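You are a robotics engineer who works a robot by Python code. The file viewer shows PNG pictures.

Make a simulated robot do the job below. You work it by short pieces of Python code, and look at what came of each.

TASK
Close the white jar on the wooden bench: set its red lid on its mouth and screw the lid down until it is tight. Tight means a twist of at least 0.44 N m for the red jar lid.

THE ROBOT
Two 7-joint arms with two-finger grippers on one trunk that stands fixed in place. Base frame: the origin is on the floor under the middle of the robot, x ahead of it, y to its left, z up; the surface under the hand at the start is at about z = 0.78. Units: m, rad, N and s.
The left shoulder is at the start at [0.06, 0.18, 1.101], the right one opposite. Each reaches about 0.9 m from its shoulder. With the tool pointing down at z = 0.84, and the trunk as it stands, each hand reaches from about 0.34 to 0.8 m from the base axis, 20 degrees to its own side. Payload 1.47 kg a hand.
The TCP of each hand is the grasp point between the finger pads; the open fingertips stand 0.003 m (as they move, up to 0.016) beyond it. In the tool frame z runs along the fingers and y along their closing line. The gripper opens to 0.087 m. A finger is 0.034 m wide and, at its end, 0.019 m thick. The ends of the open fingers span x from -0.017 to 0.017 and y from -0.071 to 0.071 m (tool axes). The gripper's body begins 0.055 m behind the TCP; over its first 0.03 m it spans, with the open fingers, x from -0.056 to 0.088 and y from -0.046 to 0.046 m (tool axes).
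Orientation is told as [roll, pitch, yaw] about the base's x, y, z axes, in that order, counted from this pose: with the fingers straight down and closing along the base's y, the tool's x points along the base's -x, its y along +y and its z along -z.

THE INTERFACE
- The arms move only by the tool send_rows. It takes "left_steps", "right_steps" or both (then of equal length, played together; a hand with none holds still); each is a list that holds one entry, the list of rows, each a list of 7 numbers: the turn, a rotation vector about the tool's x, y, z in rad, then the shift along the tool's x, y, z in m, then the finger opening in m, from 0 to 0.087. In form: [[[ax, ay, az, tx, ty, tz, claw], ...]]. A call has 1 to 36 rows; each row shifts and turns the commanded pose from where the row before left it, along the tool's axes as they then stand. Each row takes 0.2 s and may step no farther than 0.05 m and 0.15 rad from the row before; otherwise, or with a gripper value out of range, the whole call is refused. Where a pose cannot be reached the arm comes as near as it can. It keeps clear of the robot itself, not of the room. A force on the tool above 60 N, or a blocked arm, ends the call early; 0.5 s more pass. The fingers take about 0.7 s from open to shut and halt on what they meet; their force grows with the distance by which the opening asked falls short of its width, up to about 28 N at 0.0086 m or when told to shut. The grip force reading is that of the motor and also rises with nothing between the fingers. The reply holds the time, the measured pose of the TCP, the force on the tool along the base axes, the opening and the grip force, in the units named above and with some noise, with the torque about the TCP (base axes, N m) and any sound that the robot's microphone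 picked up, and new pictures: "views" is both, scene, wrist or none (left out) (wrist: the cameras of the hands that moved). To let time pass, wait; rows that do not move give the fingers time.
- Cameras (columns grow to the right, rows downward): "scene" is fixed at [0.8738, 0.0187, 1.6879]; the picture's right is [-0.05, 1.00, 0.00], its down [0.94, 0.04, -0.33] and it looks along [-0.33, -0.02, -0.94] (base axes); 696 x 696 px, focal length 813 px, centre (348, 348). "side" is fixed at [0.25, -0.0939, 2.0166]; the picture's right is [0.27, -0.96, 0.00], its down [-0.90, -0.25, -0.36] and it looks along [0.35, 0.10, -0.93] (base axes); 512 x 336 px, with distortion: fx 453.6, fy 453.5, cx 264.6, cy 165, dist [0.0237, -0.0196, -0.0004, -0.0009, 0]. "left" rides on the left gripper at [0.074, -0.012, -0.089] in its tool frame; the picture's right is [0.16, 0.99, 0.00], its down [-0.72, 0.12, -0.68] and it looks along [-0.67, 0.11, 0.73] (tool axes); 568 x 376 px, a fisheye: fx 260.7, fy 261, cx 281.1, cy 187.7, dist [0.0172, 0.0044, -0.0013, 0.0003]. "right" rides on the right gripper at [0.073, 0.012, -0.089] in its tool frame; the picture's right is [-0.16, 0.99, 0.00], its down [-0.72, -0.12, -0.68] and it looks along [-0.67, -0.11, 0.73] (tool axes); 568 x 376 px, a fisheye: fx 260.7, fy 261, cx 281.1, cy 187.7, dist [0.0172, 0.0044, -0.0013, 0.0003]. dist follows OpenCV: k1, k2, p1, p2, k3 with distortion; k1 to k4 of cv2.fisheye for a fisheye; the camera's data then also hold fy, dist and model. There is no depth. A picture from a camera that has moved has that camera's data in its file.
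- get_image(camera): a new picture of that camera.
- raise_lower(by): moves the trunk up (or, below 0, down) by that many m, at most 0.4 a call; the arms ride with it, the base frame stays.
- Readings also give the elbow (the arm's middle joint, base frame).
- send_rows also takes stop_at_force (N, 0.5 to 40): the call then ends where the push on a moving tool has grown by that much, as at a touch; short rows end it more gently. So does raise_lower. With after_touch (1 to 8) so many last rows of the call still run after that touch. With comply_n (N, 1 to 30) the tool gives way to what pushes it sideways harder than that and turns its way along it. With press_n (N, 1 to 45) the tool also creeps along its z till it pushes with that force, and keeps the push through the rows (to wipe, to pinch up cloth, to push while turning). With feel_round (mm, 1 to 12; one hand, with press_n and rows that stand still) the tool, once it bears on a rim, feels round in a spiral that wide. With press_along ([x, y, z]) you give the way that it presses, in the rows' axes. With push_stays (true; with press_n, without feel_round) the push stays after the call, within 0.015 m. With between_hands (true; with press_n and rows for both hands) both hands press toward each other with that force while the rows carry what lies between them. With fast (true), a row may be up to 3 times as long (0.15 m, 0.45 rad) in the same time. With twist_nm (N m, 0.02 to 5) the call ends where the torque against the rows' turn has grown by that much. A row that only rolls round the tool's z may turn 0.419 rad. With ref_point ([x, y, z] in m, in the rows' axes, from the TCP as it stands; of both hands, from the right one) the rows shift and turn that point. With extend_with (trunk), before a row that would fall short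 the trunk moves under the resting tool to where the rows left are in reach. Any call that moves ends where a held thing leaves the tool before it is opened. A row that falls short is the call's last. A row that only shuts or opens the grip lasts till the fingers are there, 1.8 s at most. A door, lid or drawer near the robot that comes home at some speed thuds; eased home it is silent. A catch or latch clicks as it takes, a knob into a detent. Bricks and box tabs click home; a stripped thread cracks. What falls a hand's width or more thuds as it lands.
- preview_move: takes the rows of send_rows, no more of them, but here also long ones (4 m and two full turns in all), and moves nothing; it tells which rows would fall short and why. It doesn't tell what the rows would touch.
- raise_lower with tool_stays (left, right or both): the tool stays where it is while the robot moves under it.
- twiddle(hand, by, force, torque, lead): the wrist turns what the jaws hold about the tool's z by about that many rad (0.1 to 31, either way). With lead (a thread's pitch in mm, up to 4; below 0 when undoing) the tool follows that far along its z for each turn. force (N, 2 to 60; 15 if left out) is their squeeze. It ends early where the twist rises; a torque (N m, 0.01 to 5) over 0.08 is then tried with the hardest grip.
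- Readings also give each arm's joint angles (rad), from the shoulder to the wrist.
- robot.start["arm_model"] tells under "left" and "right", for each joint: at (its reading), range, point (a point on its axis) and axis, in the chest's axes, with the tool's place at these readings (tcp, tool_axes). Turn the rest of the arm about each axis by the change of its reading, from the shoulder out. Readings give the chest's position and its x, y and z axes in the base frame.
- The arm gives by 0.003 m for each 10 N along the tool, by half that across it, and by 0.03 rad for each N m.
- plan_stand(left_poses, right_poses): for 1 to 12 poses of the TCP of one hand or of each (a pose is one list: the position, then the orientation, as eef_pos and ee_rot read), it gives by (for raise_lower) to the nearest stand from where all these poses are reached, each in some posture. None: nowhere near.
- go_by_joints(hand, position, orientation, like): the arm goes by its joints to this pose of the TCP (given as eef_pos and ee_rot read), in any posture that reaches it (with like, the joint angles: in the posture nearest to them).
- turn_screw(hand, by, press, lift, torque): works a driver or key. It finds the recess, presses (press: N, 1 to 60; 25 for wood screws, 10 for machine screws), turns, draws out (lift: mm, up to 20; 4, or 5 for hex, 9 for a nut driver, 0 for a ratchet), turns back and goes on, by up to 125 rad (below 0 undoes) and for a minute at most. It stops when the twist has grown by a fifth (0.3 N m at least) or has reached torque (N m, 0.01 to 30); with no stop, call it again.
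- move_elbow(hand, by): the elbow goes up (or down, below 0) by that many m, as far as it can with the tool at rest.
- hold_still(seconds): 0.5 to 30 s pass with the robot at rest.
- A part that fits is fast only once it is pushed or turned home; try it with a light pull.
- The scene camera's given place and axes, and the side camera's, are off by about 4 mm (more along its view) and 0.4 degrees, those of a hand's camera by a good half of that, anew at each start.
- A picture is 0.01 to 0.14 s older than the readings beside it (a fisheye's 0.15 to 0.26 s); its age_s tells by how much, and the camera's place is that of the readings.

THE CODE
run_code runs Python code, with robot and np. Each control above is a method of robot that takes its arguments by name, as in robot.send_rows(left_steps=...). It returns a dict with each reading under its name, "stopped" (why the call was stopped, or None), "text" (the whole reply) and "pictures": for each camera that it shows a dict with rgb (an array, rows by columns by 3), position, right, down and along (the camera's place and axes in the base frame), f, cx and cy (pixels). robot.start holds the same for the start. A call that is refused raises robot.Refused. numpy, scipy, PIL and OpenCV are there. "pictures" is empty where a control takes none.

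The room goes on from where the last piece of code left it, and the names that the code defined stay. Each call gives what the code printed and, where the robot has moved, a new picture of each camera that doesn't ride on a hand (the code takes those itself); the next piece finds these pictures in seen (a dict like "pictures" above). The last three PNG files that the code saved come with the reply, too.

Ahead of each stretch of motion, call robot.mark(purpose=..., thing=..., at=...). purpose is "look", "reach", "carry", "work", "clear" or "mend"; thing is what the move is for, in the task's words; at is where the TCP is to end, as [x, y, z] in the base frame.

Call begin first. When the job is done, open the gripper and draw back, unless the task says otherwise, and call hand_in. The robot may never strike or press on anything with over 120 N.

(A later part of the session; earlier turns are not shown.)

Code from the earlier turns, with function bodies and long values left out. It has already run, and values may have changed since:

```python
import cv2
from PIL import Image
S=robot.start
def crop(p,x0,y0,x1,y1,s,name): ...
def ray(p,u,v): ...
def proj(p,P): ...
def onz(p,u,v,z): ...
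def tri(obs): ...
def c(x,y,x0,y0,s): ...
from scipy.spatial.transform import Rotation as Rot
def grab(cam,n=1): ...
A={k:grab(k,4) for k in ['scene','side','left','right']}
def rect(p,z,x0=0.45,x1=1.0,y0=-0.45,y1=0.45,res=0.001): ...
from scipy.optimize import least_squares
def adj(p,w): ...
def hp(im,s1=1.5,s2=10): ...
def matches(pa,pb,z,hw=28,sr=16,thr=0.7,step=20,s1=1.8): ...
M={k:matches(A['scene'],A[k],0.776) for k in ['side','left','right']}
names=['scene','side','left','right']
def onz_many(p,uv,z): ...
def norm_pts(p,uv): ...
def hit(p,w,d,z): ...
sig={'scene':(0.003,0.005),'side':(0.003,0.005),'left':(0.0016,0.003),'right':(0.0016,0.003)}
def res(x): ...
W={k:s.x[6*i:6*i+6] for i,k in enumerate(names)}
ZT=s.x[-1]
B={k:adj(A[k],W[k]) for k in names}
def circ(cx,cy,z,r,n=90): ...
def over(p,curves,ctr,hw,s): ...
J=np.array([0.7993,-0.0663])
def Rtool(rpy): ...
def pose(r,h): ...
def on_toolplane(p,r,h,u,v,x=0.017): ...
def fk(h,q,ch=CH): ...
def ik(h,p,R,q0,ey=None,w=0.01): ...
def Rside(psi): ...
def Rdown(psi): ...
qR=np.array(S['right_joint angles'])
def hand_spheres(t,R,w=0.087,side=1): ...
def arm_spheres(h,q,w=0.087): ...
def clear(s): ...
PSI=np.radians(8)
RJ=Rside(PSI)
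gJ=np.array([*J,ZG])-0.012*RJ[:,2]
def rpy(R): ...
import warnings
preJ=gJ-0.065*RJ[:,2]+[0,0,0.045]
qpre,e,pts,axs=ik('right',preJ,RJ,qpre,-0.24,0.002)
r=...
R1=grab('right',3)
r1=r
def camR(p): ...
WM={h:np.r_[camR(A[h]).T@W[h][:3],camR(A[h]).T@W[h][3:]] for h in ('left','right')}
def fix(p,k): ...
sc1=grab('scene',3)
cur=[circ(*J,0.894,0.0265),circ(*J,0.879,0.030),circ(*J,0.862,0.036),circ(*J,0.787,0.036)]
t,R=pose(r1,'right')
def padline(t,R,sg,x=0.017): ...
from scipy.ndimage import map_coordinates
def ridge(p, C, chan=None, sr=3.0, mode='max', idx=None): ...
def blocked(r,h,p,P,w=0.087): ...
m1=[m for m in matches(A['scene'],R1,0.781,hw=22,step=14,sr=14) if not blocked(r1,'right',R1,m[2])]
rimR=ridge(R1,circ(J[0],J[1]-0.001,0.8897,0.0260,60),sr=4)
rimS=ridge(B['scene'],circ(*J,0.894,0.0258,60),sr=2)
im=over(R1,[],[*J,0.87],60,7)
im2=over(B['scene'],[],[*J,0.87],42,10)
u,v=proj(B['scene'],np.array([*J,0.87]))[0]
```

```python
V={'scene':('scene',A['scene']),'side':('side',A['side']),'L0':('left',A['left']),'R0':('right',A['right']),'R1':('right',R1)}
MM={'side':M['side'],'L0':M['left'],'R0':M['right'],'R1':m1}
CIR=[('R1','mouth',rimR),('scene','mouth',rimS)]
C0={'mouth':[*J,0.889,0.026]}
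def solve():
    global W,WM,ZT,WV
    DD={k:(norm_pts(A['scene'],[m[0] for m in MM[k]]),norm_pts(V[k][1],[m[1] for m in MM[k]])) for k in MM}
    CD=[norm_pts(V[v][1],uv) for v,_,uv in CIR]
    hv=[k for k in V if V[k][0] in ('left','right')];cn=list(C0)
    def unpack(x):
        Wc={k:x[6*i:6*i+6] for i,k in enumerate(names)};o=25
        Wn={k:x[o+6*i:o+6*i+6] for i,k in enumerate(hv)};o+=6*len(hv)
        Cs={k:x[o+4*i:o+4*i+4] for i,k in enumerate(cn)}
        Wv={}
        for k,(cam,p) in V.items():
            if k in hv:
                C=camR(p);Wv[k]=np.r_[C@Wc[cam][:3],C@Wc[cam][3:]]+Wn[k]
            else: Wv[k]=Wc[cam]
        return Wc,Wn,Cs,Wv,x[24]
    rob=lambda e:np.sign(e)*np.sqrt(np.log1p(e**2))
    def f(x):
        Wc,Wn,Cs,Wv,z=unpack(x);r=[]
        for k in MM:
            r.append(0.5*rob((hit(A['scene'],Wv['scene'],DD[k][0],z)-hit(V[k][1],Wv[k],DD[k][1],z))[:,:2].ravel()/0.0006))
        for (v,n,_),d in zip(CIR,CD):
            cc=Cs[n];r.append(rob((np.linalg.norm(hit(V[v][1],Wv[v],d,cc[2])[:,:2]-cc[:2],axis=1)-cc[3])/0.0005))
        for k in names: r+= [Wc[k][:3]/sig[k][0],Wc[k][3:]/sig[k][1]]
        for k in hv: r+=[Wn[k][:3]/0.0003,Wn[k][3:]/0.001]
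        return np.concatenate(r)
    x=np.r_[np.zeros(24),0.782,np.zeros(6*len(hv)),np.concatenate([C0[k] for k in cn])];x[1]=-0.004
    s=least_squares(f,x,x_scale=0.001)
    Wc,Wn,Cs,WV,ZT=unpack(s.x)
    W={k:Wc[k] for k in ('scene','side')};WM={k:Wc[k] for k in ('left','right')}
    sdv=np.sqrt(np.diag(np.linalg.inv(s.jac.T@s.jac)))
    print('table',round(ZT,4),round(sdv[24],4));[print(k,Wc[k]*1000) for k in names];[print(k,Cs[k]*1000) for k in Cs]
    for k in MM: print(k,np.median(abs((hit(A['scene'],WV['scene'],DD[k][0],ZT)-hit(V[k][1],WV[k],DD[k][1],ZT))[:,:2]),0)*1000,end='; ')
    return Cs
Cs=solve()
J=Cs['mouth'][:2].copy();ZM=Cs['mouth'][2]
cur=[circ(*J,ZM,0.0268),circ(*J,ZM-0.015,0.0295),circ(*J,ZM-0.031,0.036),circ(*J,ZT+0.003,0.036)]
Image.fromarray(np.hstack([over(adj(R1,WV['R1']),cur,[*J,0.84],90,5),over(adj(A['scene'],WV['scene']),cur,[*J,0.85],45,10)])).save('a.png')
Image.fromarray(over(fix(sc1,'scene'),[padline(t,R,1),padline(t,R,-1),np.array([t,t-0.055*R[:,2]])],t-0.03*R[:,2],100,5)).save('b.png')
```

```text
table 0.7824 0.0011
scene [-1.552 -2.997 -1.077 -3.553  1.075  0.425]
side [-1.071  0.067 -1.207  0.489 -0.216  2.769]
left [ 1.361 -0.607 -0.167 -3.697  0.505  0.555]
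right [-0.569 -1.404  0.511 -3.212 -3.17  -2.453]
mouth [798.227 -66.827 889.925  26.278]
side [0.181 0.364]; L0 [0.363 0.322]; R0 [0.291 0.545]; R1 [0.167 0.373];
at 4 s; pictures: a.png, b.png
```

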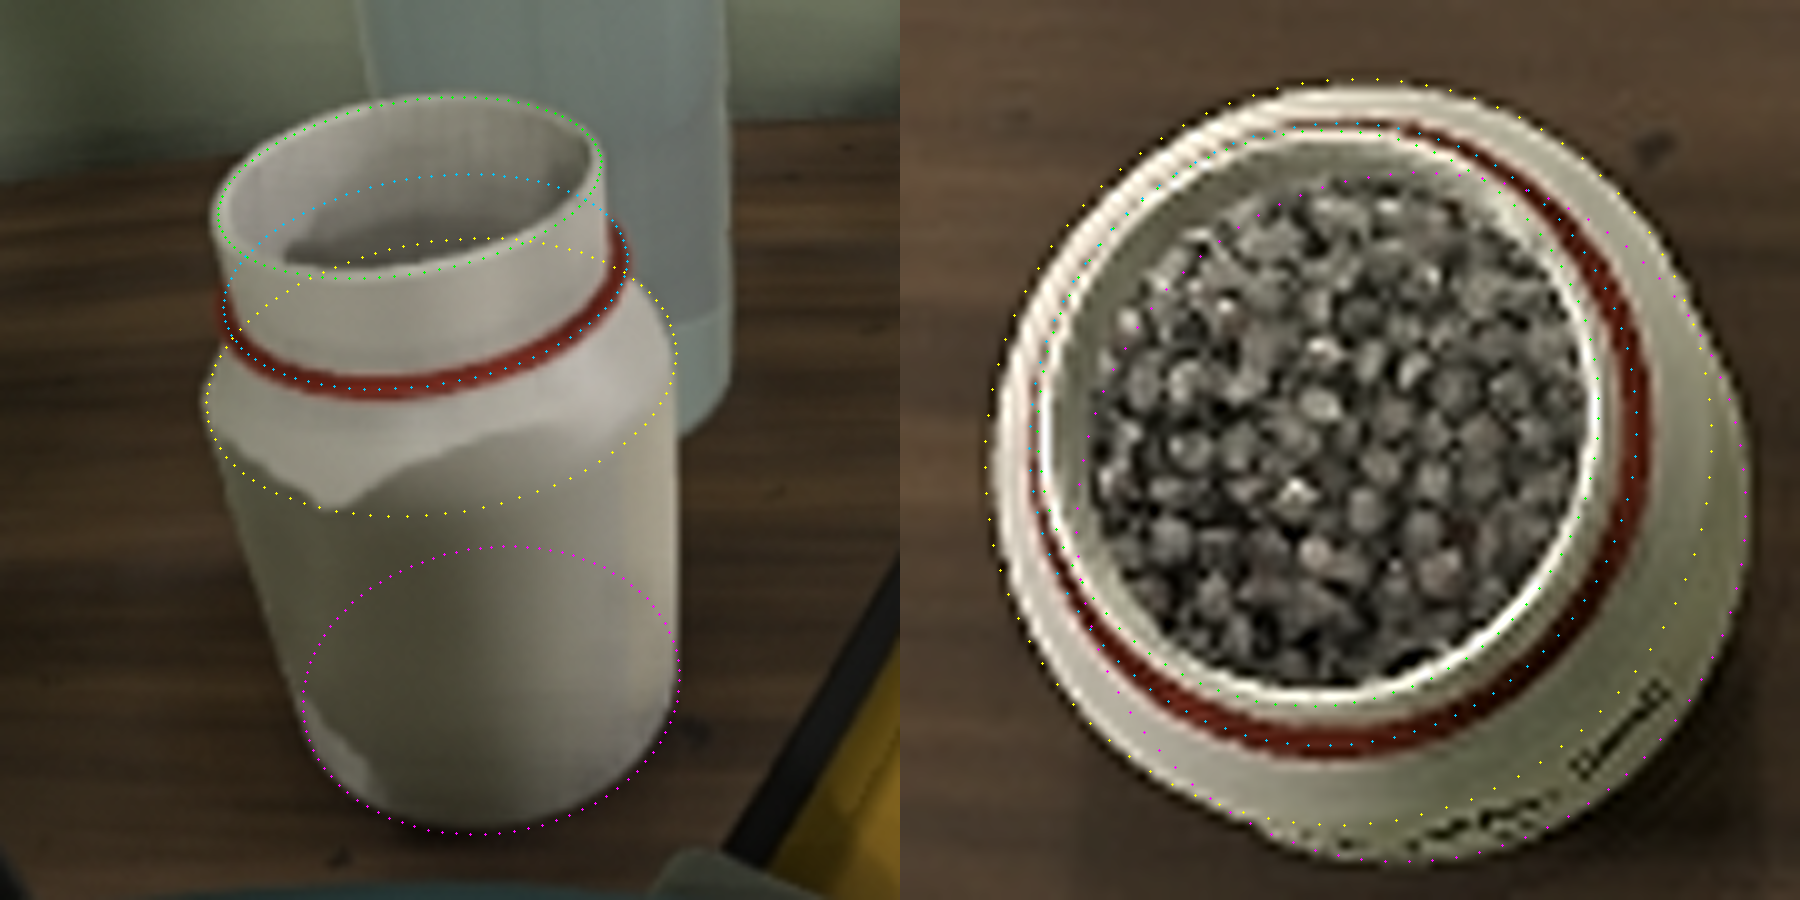

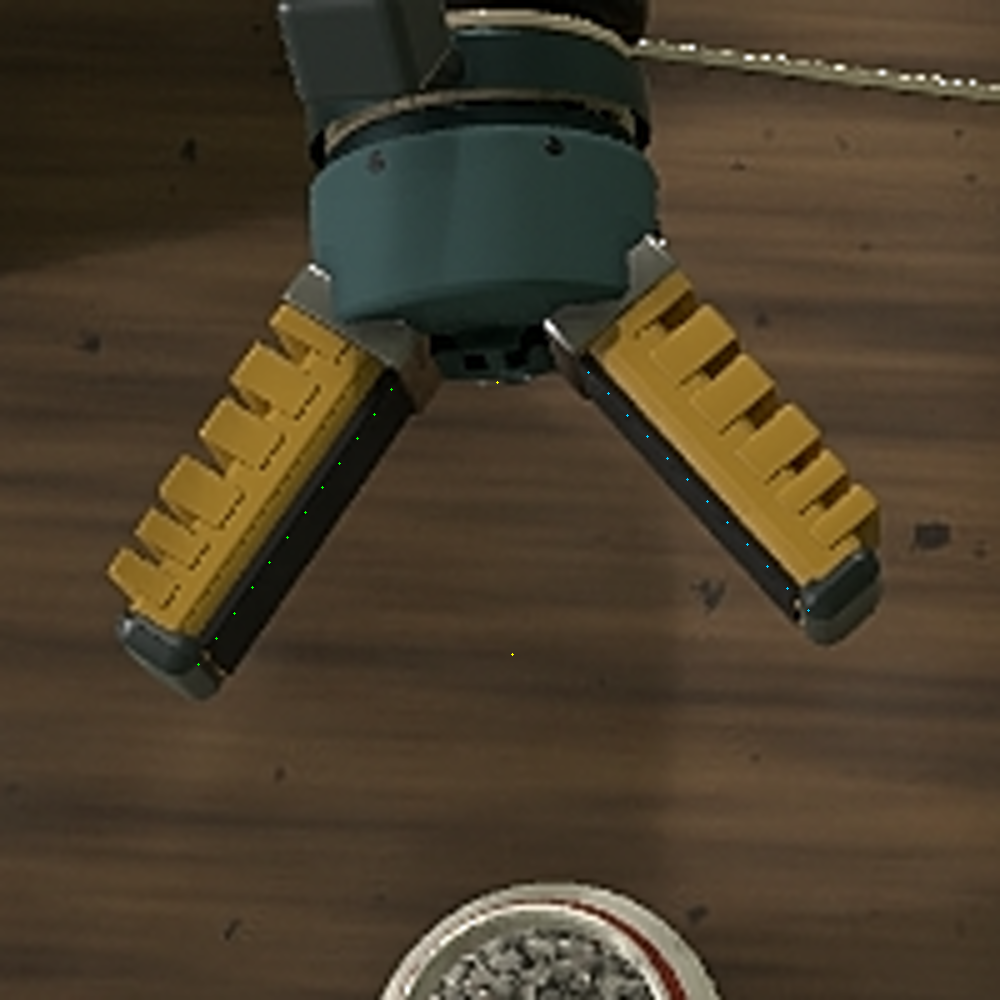

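```python
def rows_from(t,R,samples):
    rows=[]
    for p,Q,w in samples:
        rows.append([*Rot.from_matrix(R.T@Q).as_rotvec(),*(R.T@(p-t)),float(w)]);t,R=p,Q
    return [[float(a) for a in r] for r in rows]
def bez(P,s):
    P=[np.array(p,float) for p in P]
    while len(P)>1: P=[a+(b-a)*s for a,b in zip(P,P[1:])]
    return P[0]
def ease(s): return 0.5-0.5*np.cos(np.pi*s)
def path(P,Ra,Rb,wa,wb,n,rs=(0,1)):
    dv=Rot.from_matrix(Rb@Ra.T).as_rotvec();out=[]
    for i in range(1,n+1):
        s=ease(i/n);k=ease(np.clip((i/n-rs[0])/(rs[1]-rs[0]),0,1))
        out.append((bez(P,s),Rot.from_rotvec(dv*k).as_matrix()@Ra,wa+(wb-wa)*s))
    return out
def brief(r,hs=('left','right')):
    print('t',r['time'],'stopped',r['stopped'])
    for l in r['text'].split('\n'):
        if not l.startswith(('time','chest axes','trunk')) and not any(l.startswith(h+'_') for h in ('left','right') if h not in hs): print(' ',l)
ZG=0.848;J0=J.copy()
gJ=np.array([*J,ZG])-0.011*RJ[:,2]
t,R=pose(r1,'right')
sm=path([t,t+0.02*RJ[:,2]+[0,0,-0.03],gJ-0.03*RJ[:,2],gJ],R,RJ,0.087,0.08,7)
rows=rows_from(t,R,sm)
print(robot.preview_move(right_steps=[rows])['text'])
r=robot.send_rows(right_steps=[rows]);brief(r,['right'])
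t,R=pose(r,'right');print((t-gJ)*1000,Rot.from_matrix(R@RJ.T).as_rotvec())
R2=grab('right',1);crop(R2,0,0,568,376,2,'a.png')
```

```text
every row is in reach
t 5.6 stopped None
  right_eef_pos: [0.7859, -0.0692, 0.8465]
  right_ee_rot: [-2.019, 1.568, 1.266]
  right_force: [0.3, 0.5, 0.2]
  right_ft_torque: [-0.01, 0.01, 0.0]
  right_width: 0.0824
  right_grasp_force: 1.3
  right_joint angles: [0.134, 1.41, 0.18, 1.325, -0.258, -1.086, 2.728]
  right_elbow: [0.4223, -0.2284, 1.1079]
  right joints allow a turn about the tool's z of: [1.396, -6.283]
  chest position: [0.0311, -0.0, 1.1016]
[-1.434 -0.842 -1.5  ] [ 0.003 -0.001  0.004]
at 6 s; pictures: scene, side, a.png
```

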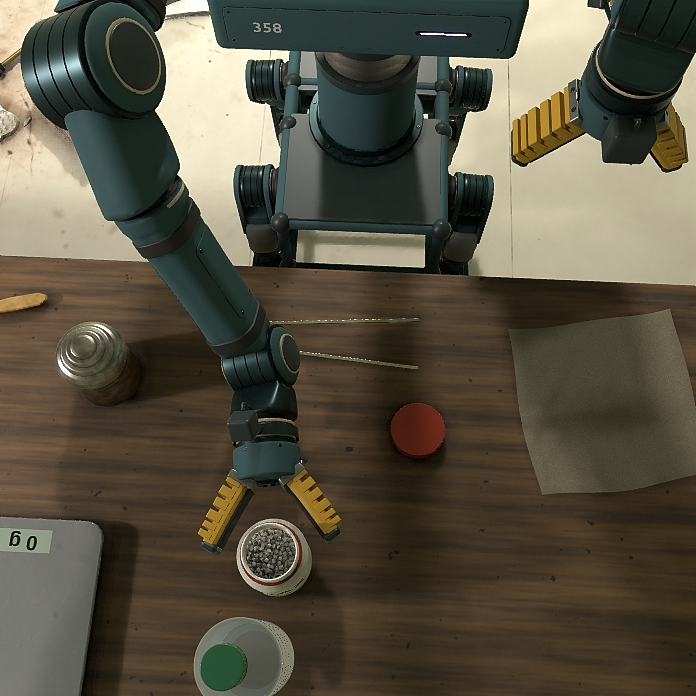

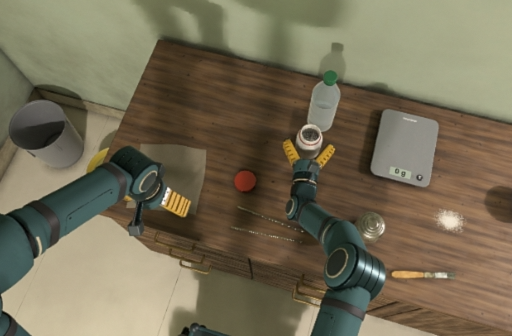

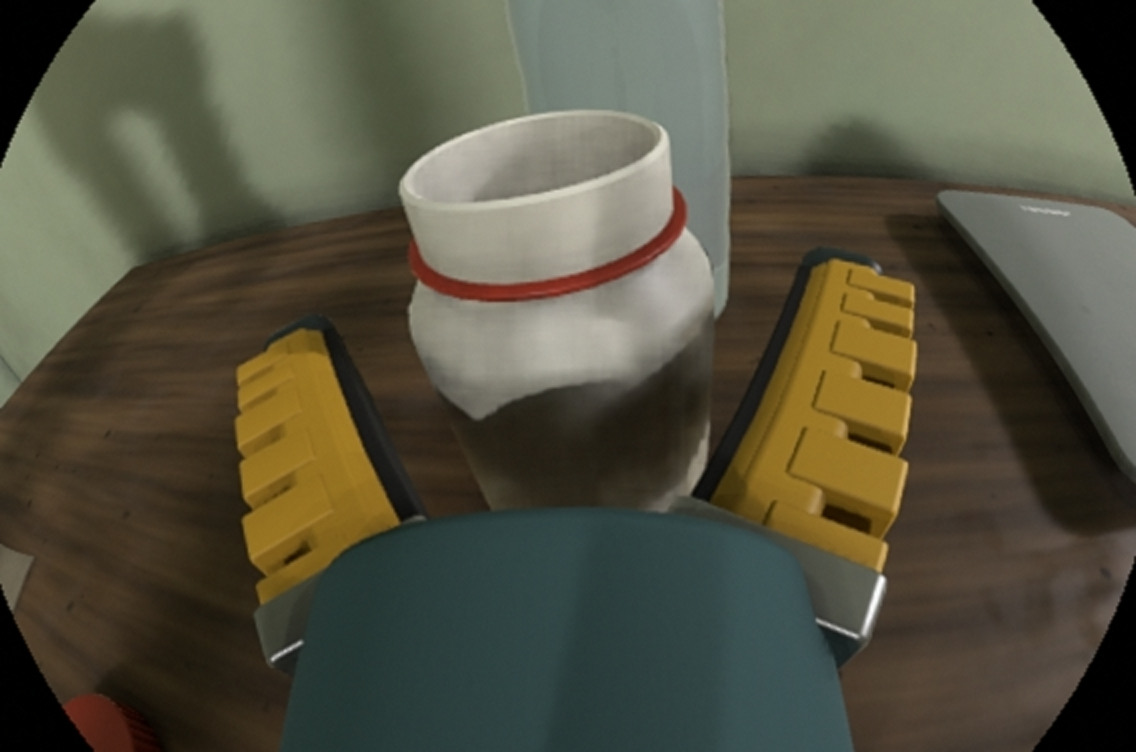

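```python
r2=r
R2=grab('right',3);sc2=grab('scene',3)
t,R=pose(r2,'right');p=fix(sc2,'scene')
def gridcurves(t,R,x,ys,zs):
    return [np.array([t+R@np.array([x,y,z]) for y in ys]) for z in zs]
im=over(p,gridcurves(t,R,0.017,np.arange(-0.07,0.071,0.01),np.arange(-0.05,0.021,0.01))+gridcurves(t,R,0.085,np.arange(-0.01,0.031,0.01),[-0.07,-0.08,-0.09]),t-0.03*R[:,2]+[0,0,0.03],90,6)
Image.fromarray(im).save('a.png')
for uv in [(328,320),(345,365),(368,415),(395,470),(425,512),(803,262),(788,300),(765,355),(735,420),(700,490)]:
    print(uv,on_toolplane(fix(R2,'right'),r2,'right',*c(*uv,0,0,2))*1000)
print(robot.get_image(camera='right')['text'])
```

```text
(328, 320) [ 17.    -55.458   4.395]
(345, 365) [ 17.    -44.126 -13.655]
(368, 415) [ 17.    -34.053 -28.81 ]
(395, 470) [ 17.    -25.512 -41.66 ]
(425, 512) [ 17.    -18.855 -49.776]
(803, 262) [17.    52.841  2.416]
(788, 300) [ 17.     44.787 -10.459]
(765, 355) [ 17.     35.648 -25.073]
(735, 420) [ 17.     27.159 -38.436]
(700, 490) [ 17.     19.819 -49.958]
taken
at 6 s; pictures: a.png
```

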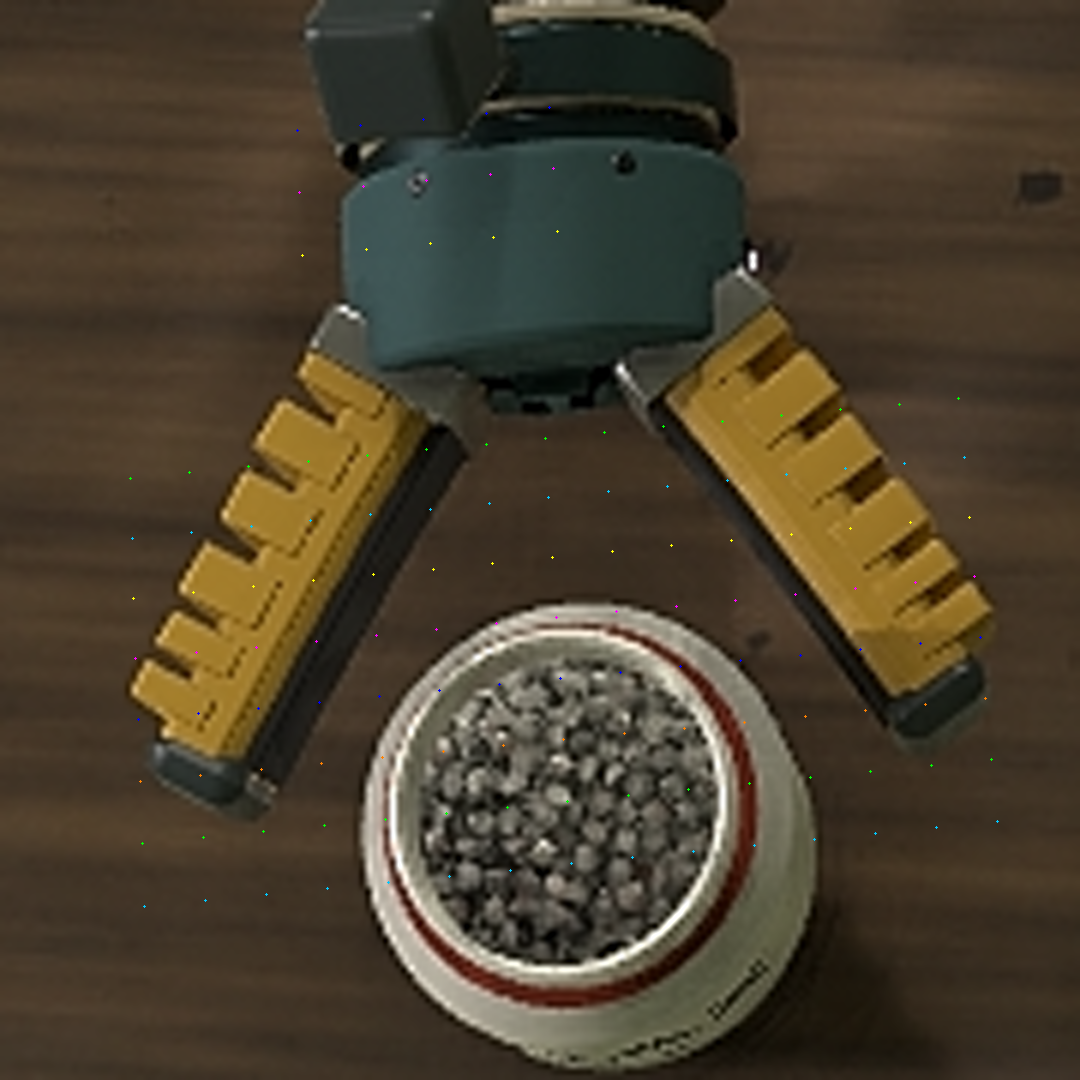

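```python
def apply_rows(t,R,rows):
    for r_ in rows:
        t=t+R@np.array(r_[3:6]);R=R@Rot.from_rotvec(r_[:3]).as_matrix()
    return t,R
CMD={'right':apply_rows(preJ,RJ,rows),'left':pose(S,'left')}
print(CMD['right'][0]-gJ)
def go(left=None,right=None,preview=False,**kw):
    a={}
    for h,sm in (('left',left),('right',right)):
        if sm is not None: a[h+'_steps']=[rows_from(*CMD[h],sm)]
    if preview: return robot.preview_move(**a)['text']
    r=robot.send_rows(**a,**kw)
    for h,sm in (('left',left),('right',right)):
        if sm is not None:
            CMD[h]=(sm[-1][0],sm[-1][1]) if r['stopped'] is None and 'press_n' not in kw else pose(r,h)
    return r
gJ=np.array([*J,0.848])+0.005*RJ[:,2]
robot.mark(purpose='reach',thing='white jar',at=gJ.tolist())
t,R=CMD['right']
sm=path([t,gJ],R,RJ,0.08,0.08,3)+[(gJ,RJ,0.07),(gJ,RJ,0.0),(gJ,RJ,0.0)]
r=go(right=sm);brief(r,['right']);r3=r
R3=grab('right',3);sc3=grab('scene',3);crop(R3,0,0,568,376,2,'a.png')
t,R=pose(r,'right');print((t-gJ)*1000,Rot.from_matrix(R@RJ.T).as_rotvec())
Image.fromarray(over(fix(sc3,'scene'),[circ(*J,ZM,0.0263)],[*J,0.86],80,6)).save('b.png')
```

```text
[-0.001 -0.001 -0.   ]
t 7.9 stopped None
  right_eef_pos: [0.8025, -0.0671, 0.8498]
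  right_ee_rot: [-2.547, 1.57, 0.733]
  right_force: [-0.6, 0.0, 2.8]
  right_mean force: [0.03, -0.02, 0.65]
  right_ft_torque: [-0.01, 0.01, -0.01]
  right_width: 0.0709
  right_grasp_force: 23.0
  right_joint angles: [0.126, 1.438, 0.185, 1.243, -0.255, -1.033, 2.73]
  right_elbow: [0.4227, -0.223, 1.1005]
  right joints allow a turn about the tool's z of: [1.396, -6.283]
  chest position: [0.0309, -0.0, 1.1016]
[-0.679 -0.969  1.8  ] [ 0.001 -0.001 -0.001]
at 8 s; pictures: scene, side, a.png, b.png
```

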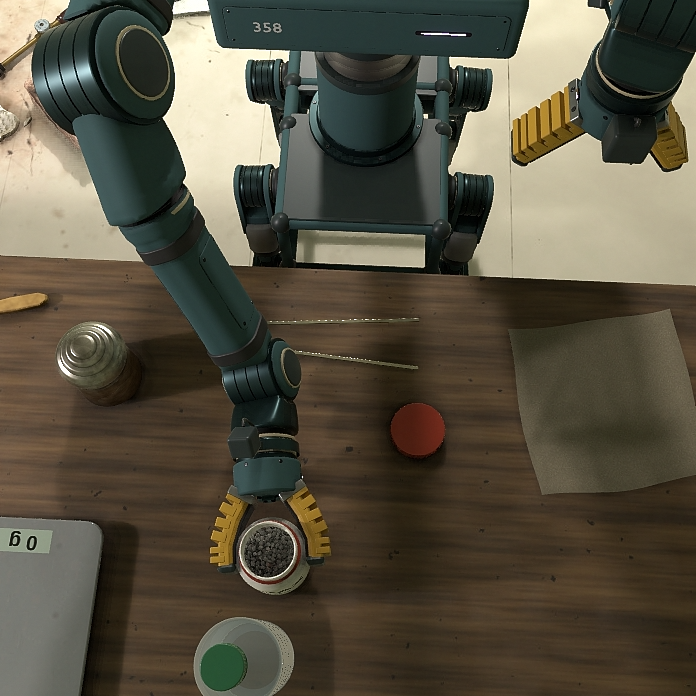

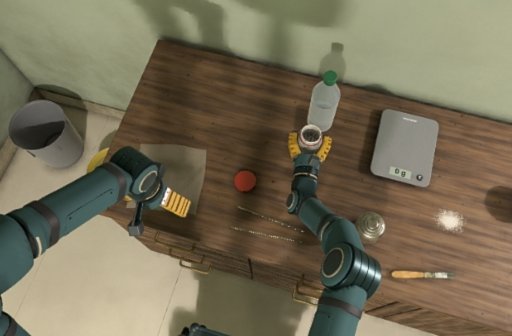

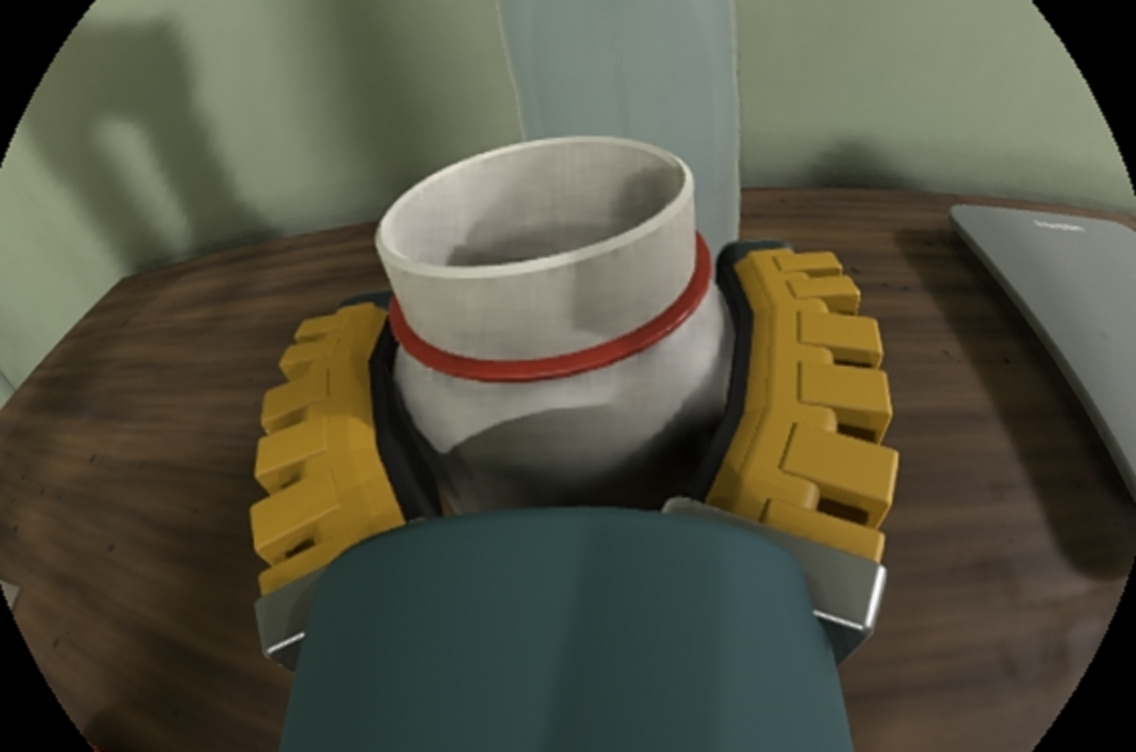

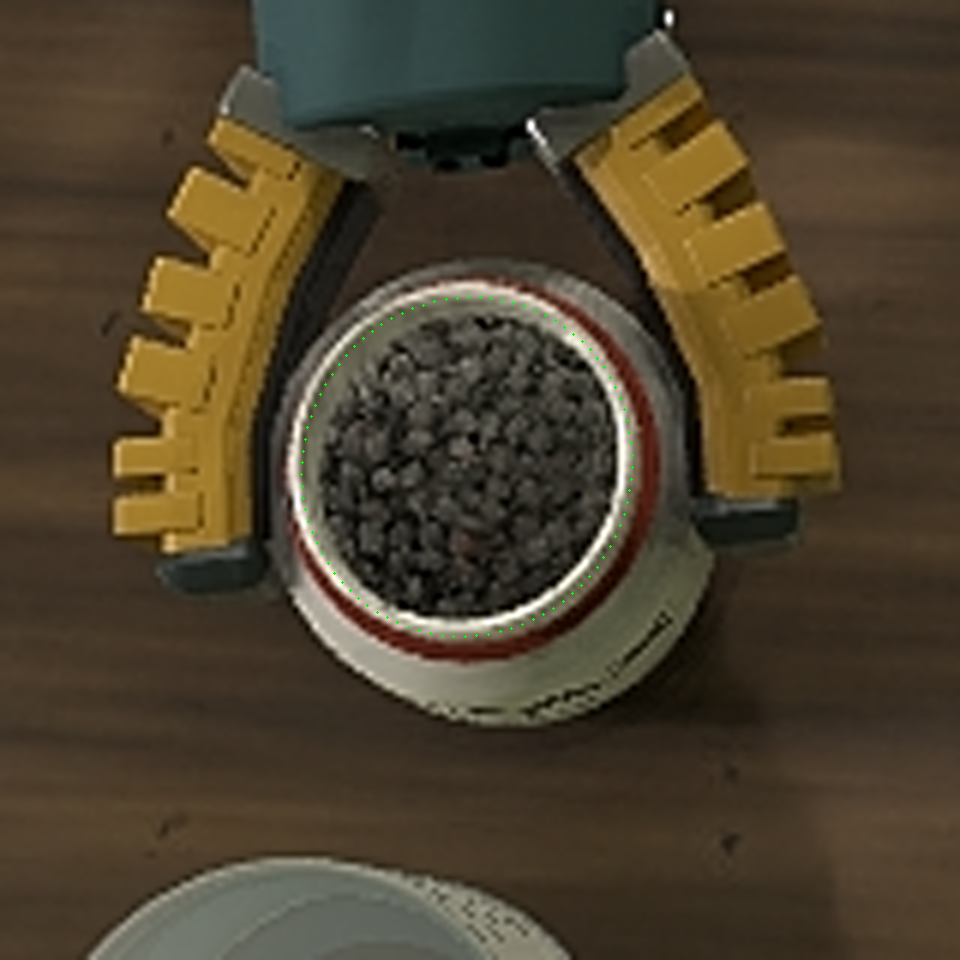

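```python
Bv={k:adj(V[k][1],WV[k]) for k in V}
Lp,e=tri([(Bv['scene'],*c(743,147,170,380,3)),(Bv['side'],*c(211,784,210,50,6)),(Bv['L0'],*c(377,292,0,0,2)),(Bv['R0'],*c(974,300,0,0,2))])
print(Lp*1000,e)
L=onz(Bv['scene'],*c(743,147,170,380,3),ZT+0.0145)[:2];print(L*1000)
YL=1.9
preL=np.array([*L,0.845]);t,R=CMD['left']
sm=path([t,[0.58,0.14,1.03],[*L,0.93],preL],R,Rdown(YL),0.087,0.087,21)
rows=np.array(rows_from(t,R,sm));print(np.linalg.norm(rows[:,:3],axis=1).max(),np.linalg.norm(rows[:,3:6],axis=1).max())
print(go(left=sm,preview=True))
sr_=arm_spheres('right',np.array(r3['right_joint angles']),0.071)
def gap(a,b): return np.min(np.linalg.norm(a[:,None,:3]-b[None,:,:3],axis=2)-a[:,None,3]-b[None,:,3])
print(min(gap(hand_spheres(p,Q,0.087,-1),sr_) for p,Q,w in sm),gap(hand_spheres(np.array([*L,0.8]),Rdown(YL),0.087,-1),sr_))
```

```text
[647.76   80.152 793.792] [np.float64(0.00039525695540490577), np.float64(0.0009209226469347149), np.float64(0.0002849687141903065), np.float64(0.0009295850104347248)]
[648.237  79.67 ]
0.14191251183408662 0.02630587379590241
every row is in reach
0.0743020059668626 0.04983959462549432
at 8 s; pictures: scene, side
```

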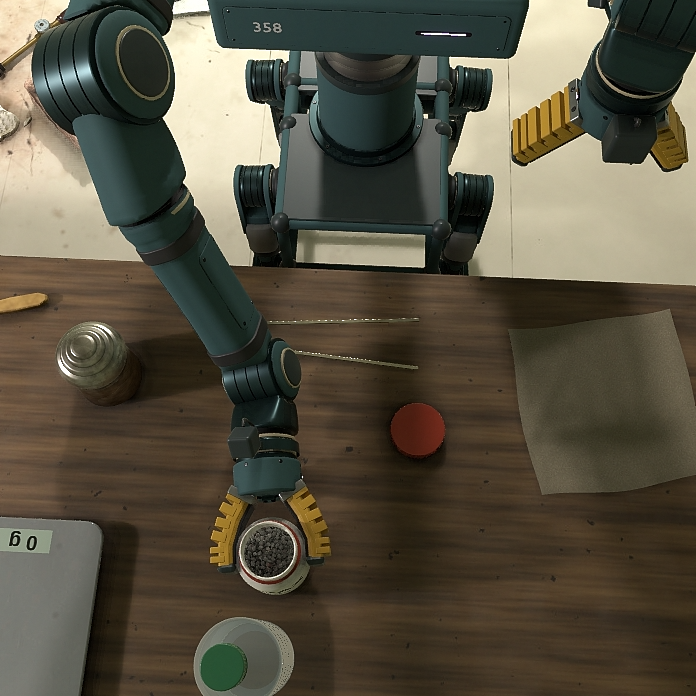

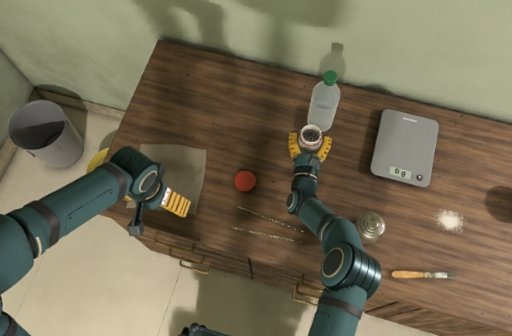

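```python
robot.mark(purpose='reach',thing='red lid',at=[float(L[0]),float(L[1]),0.80])
r=go(left=sm);brief(r);r4=r
L1=grab('left',3);sc4=grab('scene',3);crop(L1,0,0,568,376,2,'a.png')
t,R=pose(r,'left');print((t-preL)*1000,Rot.from_matrix(R@Rdown(YL).T).as_rotvec())
cur=[circ(*L,ZT+0.0145,0.0305),circ(*L,ZT,0.0305)]
Image.fromarray(over(fix(L1,'left'),cur,[*L,0.79],80,6)).save('b.png')
```

```text
t 12.5 stopped None
  left_eef_pos: [0.6461, 0.0803, 0.8456]
  left_ee_rot: [0.0, -0.002, 1.903]
  left_force: [-0.2, 0.4, -0.8]
  left_ft_torque: [-0.03, 0.03, -0.04]
  left_width: 0.0868
  left_grasp_force: 0.0
  left_joint angles: [-0.344, 1.136, -0.377, 1.318, -0.007, 0.778, 2.077]
  left_elbow: [0.3891, 0.1225, 1.2501]
  right_eef_pos: [0.8022, -0.0671, 0.8497]
  right_ee_rot: [-1.601, 1.569, 1.679]
  right_force: [0.3, 0.8, 3.1]
  right_ft_torque: [-0.03, 0.05, -0.04]
  right_width: 0.0709
  right_grasp_force: 23.3
  right_joint angles: [0.126, 1.436, 0.187, 1.244, -0.255, -1.031, 2.728]
  right_elbow: [0.4227, -0.223, 1.1005]
  left joints allow a turn about the tool's z of: [5.76, -1.396]
  chest position: [0.0308, -0.0, 1.1016]
[-2.137  0.63   0.6  ] [0.002 0.001 0.003]
at 13 s; pictures: scene, side, a.png, b.png
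```

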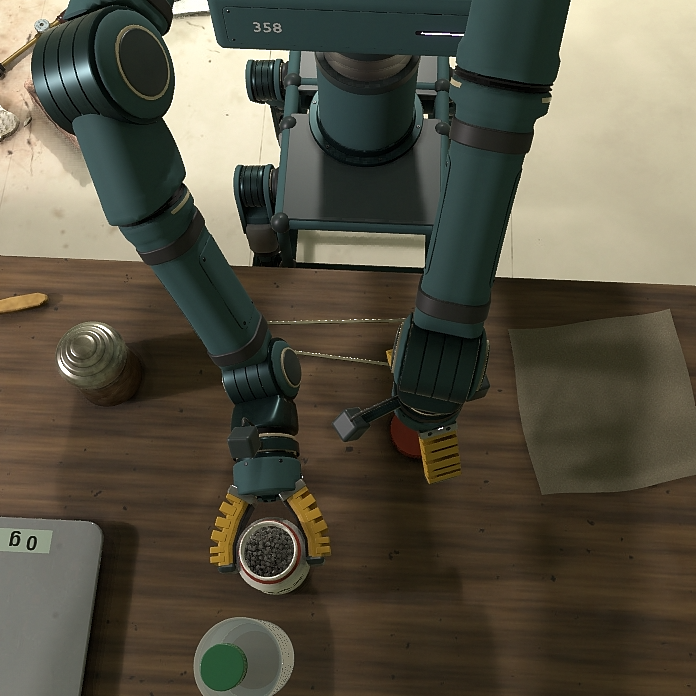

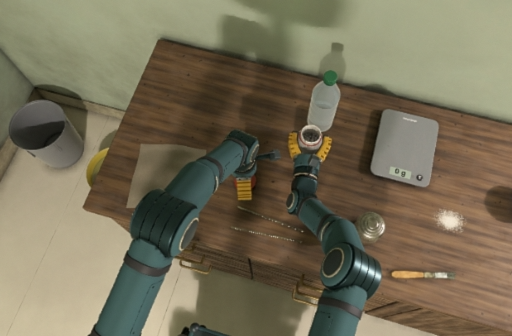

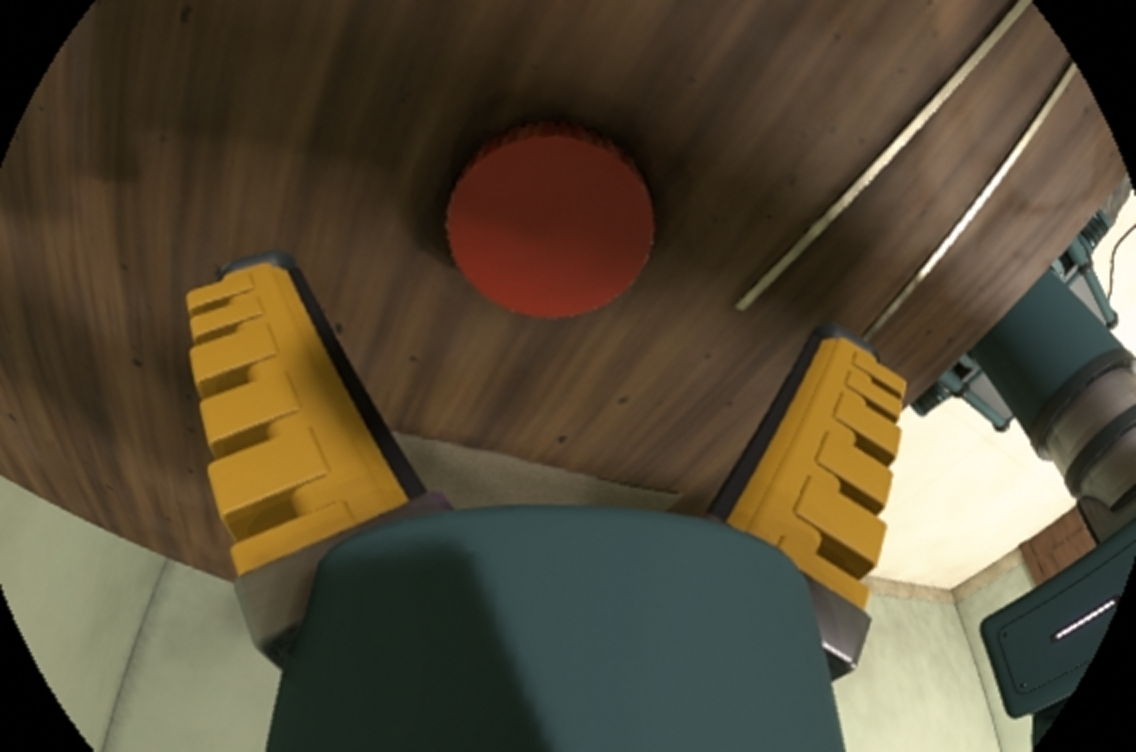

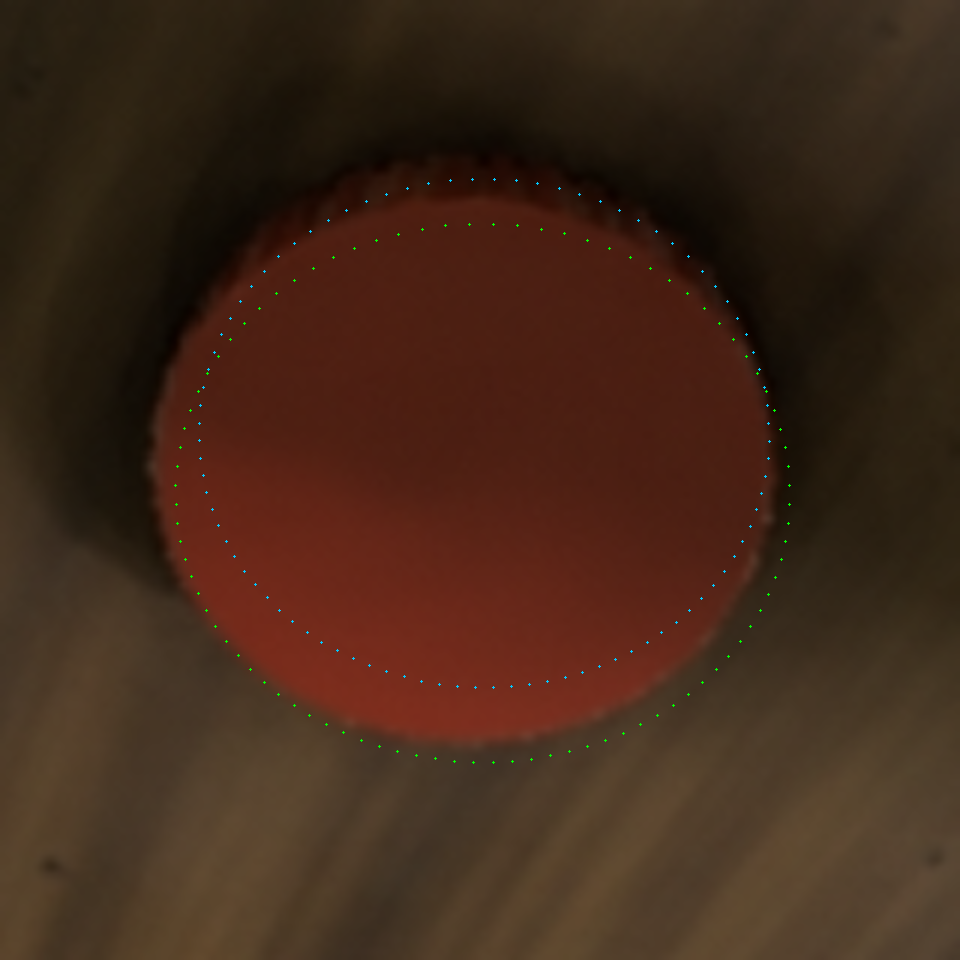

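```python
mL1=[m for m in matches(A['scene'],fix(L1,'left'),ZT,hw=18,step=10,sr=7,thr=0.75,s1=1.2) if not blocked(r4,'left',L1,m[2]) and np.hypot(m[2][0]-L[0],m[2][1]-L[1])<0.17]
print(len(mL1));[print(m[2],m[3]*1000,round(m[4],2)) for m in mL1[::max(1,len(mL1)//10)]]
def redch(p):
    f=p['rgb'].astype(float);return cv2.GaussianBlur(f[...,0]-f[...,1],(0,0),0.6)
pl=fix(L1,'left')
Lg=onz(pl,*(proj(pl,np.array([*L,ZT+0.0145]))[0]+[-3.3,-4]),ZT+0.0145)
lidL=ridge(pl,circ(*Lg,0.0307,72),redch(L1),sr=3,mode='fall')
lidS=ridge(Bv['scene'],circ(*L,ZT+0.0145,0.0305,72),redch(A['scene']),sr=1.8,mode='fall')
def showpts(p,uv,ctr,hw,s):
    im=over(p,[],ctr,hw,s);u,v=proj(p,np.array(ctr))[0]
    for a,b in uv: cv2.circle(im,(int((a-int(u-hw)+.5)*s),int((b-int(v-hw)+.5)*s)),2,(0,255,0),-1)
    return im
Image.fromarray(np.hstack([showpts(pl,lidL,Lg,70,6),showpts(Bv['scene'],lidS,Lg,35,12)])).save('a.png')
V['L1']=('left',L1);MM['L1']=mL1
CIR+=[('L1','lid',lidL),('scene','lid',lidS)];C0['lid']=[*L,0.797,0.0305]
Cs=solve()
```

```text
Traceback (most recent call last):
  File "code20", line 2, in <module>
    mL1=[m for m in matches(A['scene'],fix(L1,'left'),ZT,hw=18,step=10,sr=7,thr=0.75,s1=1.2) if not blocked(r4,'left',L1,m[2]) and np.hypot(m[2][0]-L[0],m[2][1]-L[1])<0.17]
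                    ~~~~~~~^^^^^^^^^^^^^^^^^^^^^^^^^^^^^^^^^^^^^^^^^^^^^^^^^^^^^^^^^^^^^^^^^
  File "code5", line 23, in matches
    if ra[i-hw-10:i+hw+10,j-hw-10:j+hw+10].sum(2).min()<5: continue
       ~~~~~~~~~~~~~~~~~~~~~~~~~~~~~~~~~~~~~~~~~~~~~~^^
ValueError: zero-size array to reduction operation minimum which has no identity
at 13 s; pictures: none, as the robot has not moved
```

```python
mL1=[m for m in matches(A['scene'],fix(L1,'left'),ZT,hw=18,step=10,sr=10,thr=0.75,s1=1.2) if not blocked(r4,'left',L1,m[2]) and np.hypot(m[2][0]-L[0],m[2][1]-L[1])<0.17]
print(len(mL1));[print(m[2],m[3]*1000,round(m[4],2)) for m in mL1[::max(1,len(mL1)//10)]]
def redch(p):
    f=p['rgb'].astype(float);return cv2.GaussianBlur(f[...,0]-f[...,1],(0,0),0.6)
pl=fix(L1,'left')
Lg=onz(pl,*(proj(pl,np.array([*L,ZT+0.0145]))[0]+[-3.3,-4]),ZT+0.0145)
lidL=ridge(pl,circ(*Lg,0.0307,72),redch(L1),sr=3,mode='fall')
lidS=ridge(Bv['scene'],circ(*L,ZT+0.0145,0.0305,72),redch(A['scene']),sr=1.8,mode='fall')
def showpts(p,uv,ctr,hw,s):
    im=over(p,[],ctr,hw,s);u,v=proj(p,np.array(ctr))[0]
    for a,b in uv: cv2.circle(im,(int((a-int(u-hw)+.5)*s),int((b-int(v-hw)+.5)*s)),2,(0,255,0),-1)
    return im
Image.fromarray(np.hstack([showpts(pl,lidL,Lg,70,6),showpts(Bv['scene'],lidS,Lg,35,12)])).save('a.png')
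V['L1']=('left',L1);MM['L1']=mL1
CIR+=[('L1','lid',lidL),('scene','lid',lidS)];C0['lid']=[*L,0.797,0.0305]
Cs=solve()
```

```text
128
[0.528 0.038 0.782] [ 0.485 -9.679  0.   ] 0.81
[0.558 0.108 0.782] [ 0.929 -8.534  0.   ] 0.84
[0.568 0.118 0.782] [ 0.327 -8.683  0.   ] 0.96
[0.578 0.118 0.782] [ 0.406 -8.715  0.   ] 0.96
[0.588 0.048 0.782] [ 0.867 -7.135  0.   ] 0.92
[0.598 0.028 0.782] [ 1.521 -9.164  0.   ] 0.83
[0.608 0.018 0.782] [1.618 2.618 0.   ] 0.78
[0.618 0.208 0.782] [-0.392 -6.017  0.   ] 0.96
[0.648 0.198 0.782] [-1.45  -6.297  0.   ] 0.81
[0.718 0.088 0.782] [ 1.171 -6.875  0.   ] 0.88
[0.778 0.138 0.782] [ 0.795 -7.533  0.   ] 0.92
table 0.7813 0.0007
scene [ 0.415 -3.167 -2.3   -3.45   1.488 -0.153]
side [-0.046  0.425 -2.364  0.416 -0.579  2.166]
left [ 2.126  0.017  2.252 -2.86  -1.879  2.425]
right [-0.2   -1.469  2.384 -3.251 -3.12  -1.896]
mouth [799.813 -66.876 888.687  26.285]
lid [649.736  79.528 795.346  30.439]
side [0.19  0.378]; L0 [0.358 0.348]; R0 [0.28  0.522]; R1 [0.17  0.375]; L1 [0.234 0.757];
at 13 s; pictures: a.png
```

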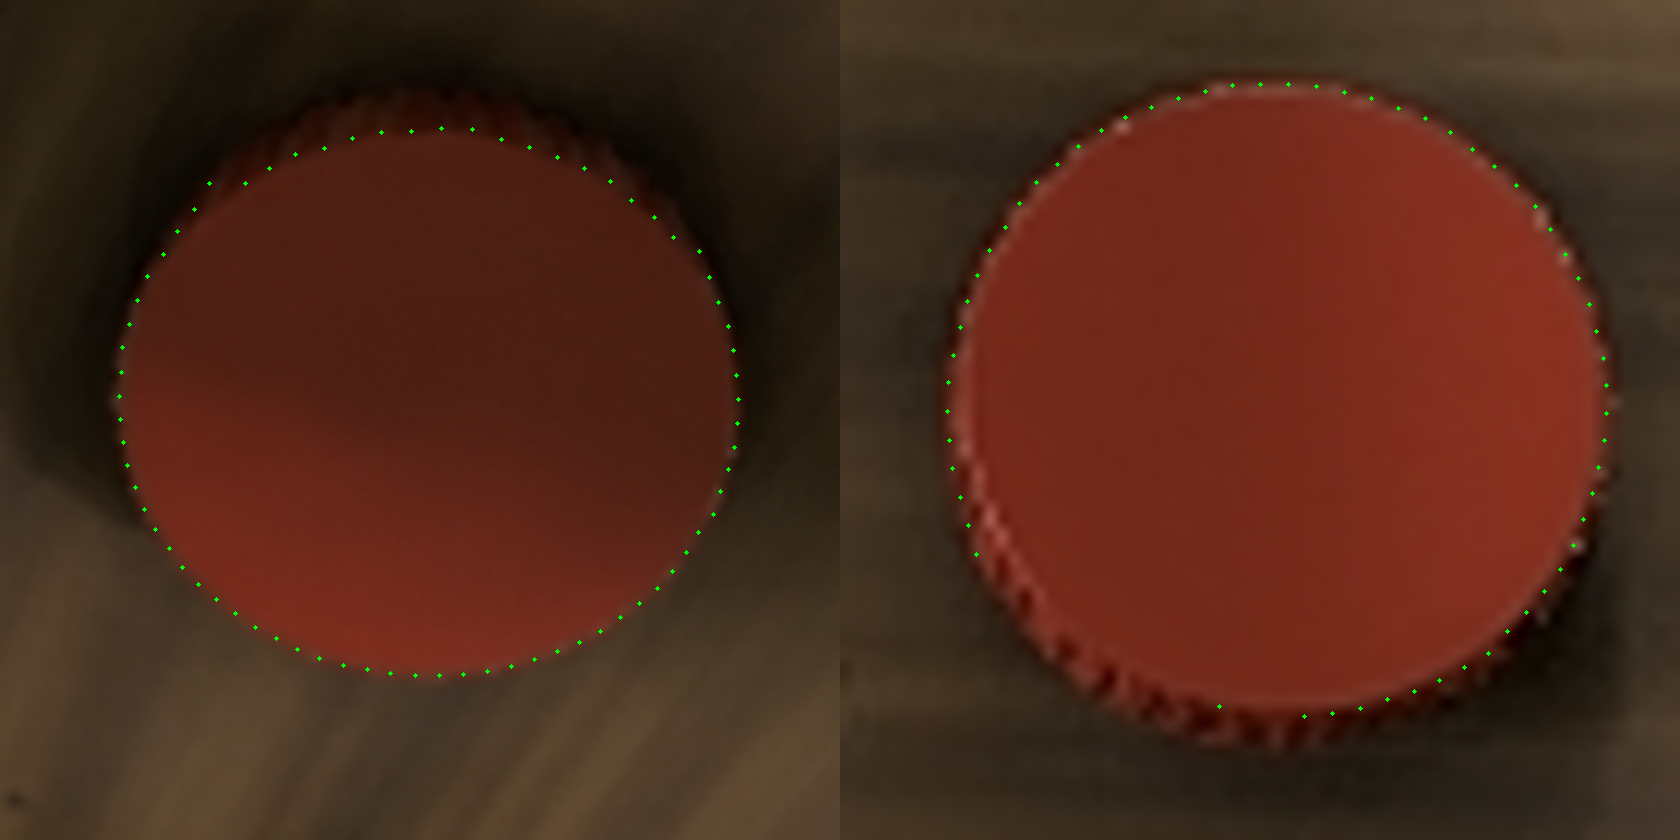

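```python
def trect(p,t,R,x=0.017,res=0.0002):
    ys=np.arange(-0.09,0.09+1e-9,res);zs=np.arange(-0.08,0.02,res)
    Z,Y=np.meshgrid(zs,ys,indexing='ij')
    P=np.stack([np.full(Y.size,x),Y.ravel(),Z.ravel()],1)@R.T+t
    uv=proj(p,P).reshape(*Y.shape,2).astype(np.float32)
    return cv2.remap(p['rgb'],uv[...,0],uv[...,1],cv2.INTER_CUBIC)
T={'L1':trect(fix(L1,'left'),*pose(r4,'left')),'R1':trect(fix(R1,'right'),*pose(r1,'right')),'S':trect(fix(sc1,'scene'),*pose(r1,'right')),'L0':trect(fix(A['left'],'left'),*pose(S,'left'))}
def yel(im):
    f=im.astype(float);return ((f[...,0]-f[...,2])/(f.sum(2)+30)>0.3)&(f[...,1]>0.55*f[...,0])
for k,im in T.items():
    m=yel(im);o=[]
    for z in (-0.04,-0.03,-0.02,-0.01):
        i=int((z+0.08)/0.0002);a=np.where(m[i,:450])[0];b=np.where(m[i,450:])[0]
        o.append((round((a.max()-450)*.2,1),round(b.min()*.2,1)) if len(a) and len(b) else None)
    print(k,o)
for im in T.values():
    im[::50,::5]=255;im[::5,::50]=255
Image.fromarray(np.vstack([np.hstack([T['L1'],T['R1']]),np.hstack([T['L0'],T['S']])])).save('a.png')
```

```text
L1 [(np.float64(-30.4), np.float64(29.8)), (np.float64(-38.0), np.float64(37.4)), (np.float64(-45.8), np.float64(44.8)), (np.float64(-54.2), np.float64(52.0))]
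R1 [(np.float64(-28.4), np.float64(33.6)), (np.float64(-36.0), np.float64(41.2)), (np.float64(-44.6), np.float64(49.0)), (np.float64(-51.2), np.float64(56.8))]
S [(np.float64(-28.2), np.float64(32.4)), (np.float64(-36.6), np.float64(40.0)), (np.float64(-43.4), np.float64(47.6)), (np.float64(-50.8), np.float64(55.4))]
L0 [(np.float64(-29.0), np.float64(31.4)), (np.float64(-36.6), np.float64(38.2)), (np.float64(-44.4), np.float64(45.8)), (np.float64(-52.0), np.float64(53.2))]
at 13 s; pictures: a.png
```

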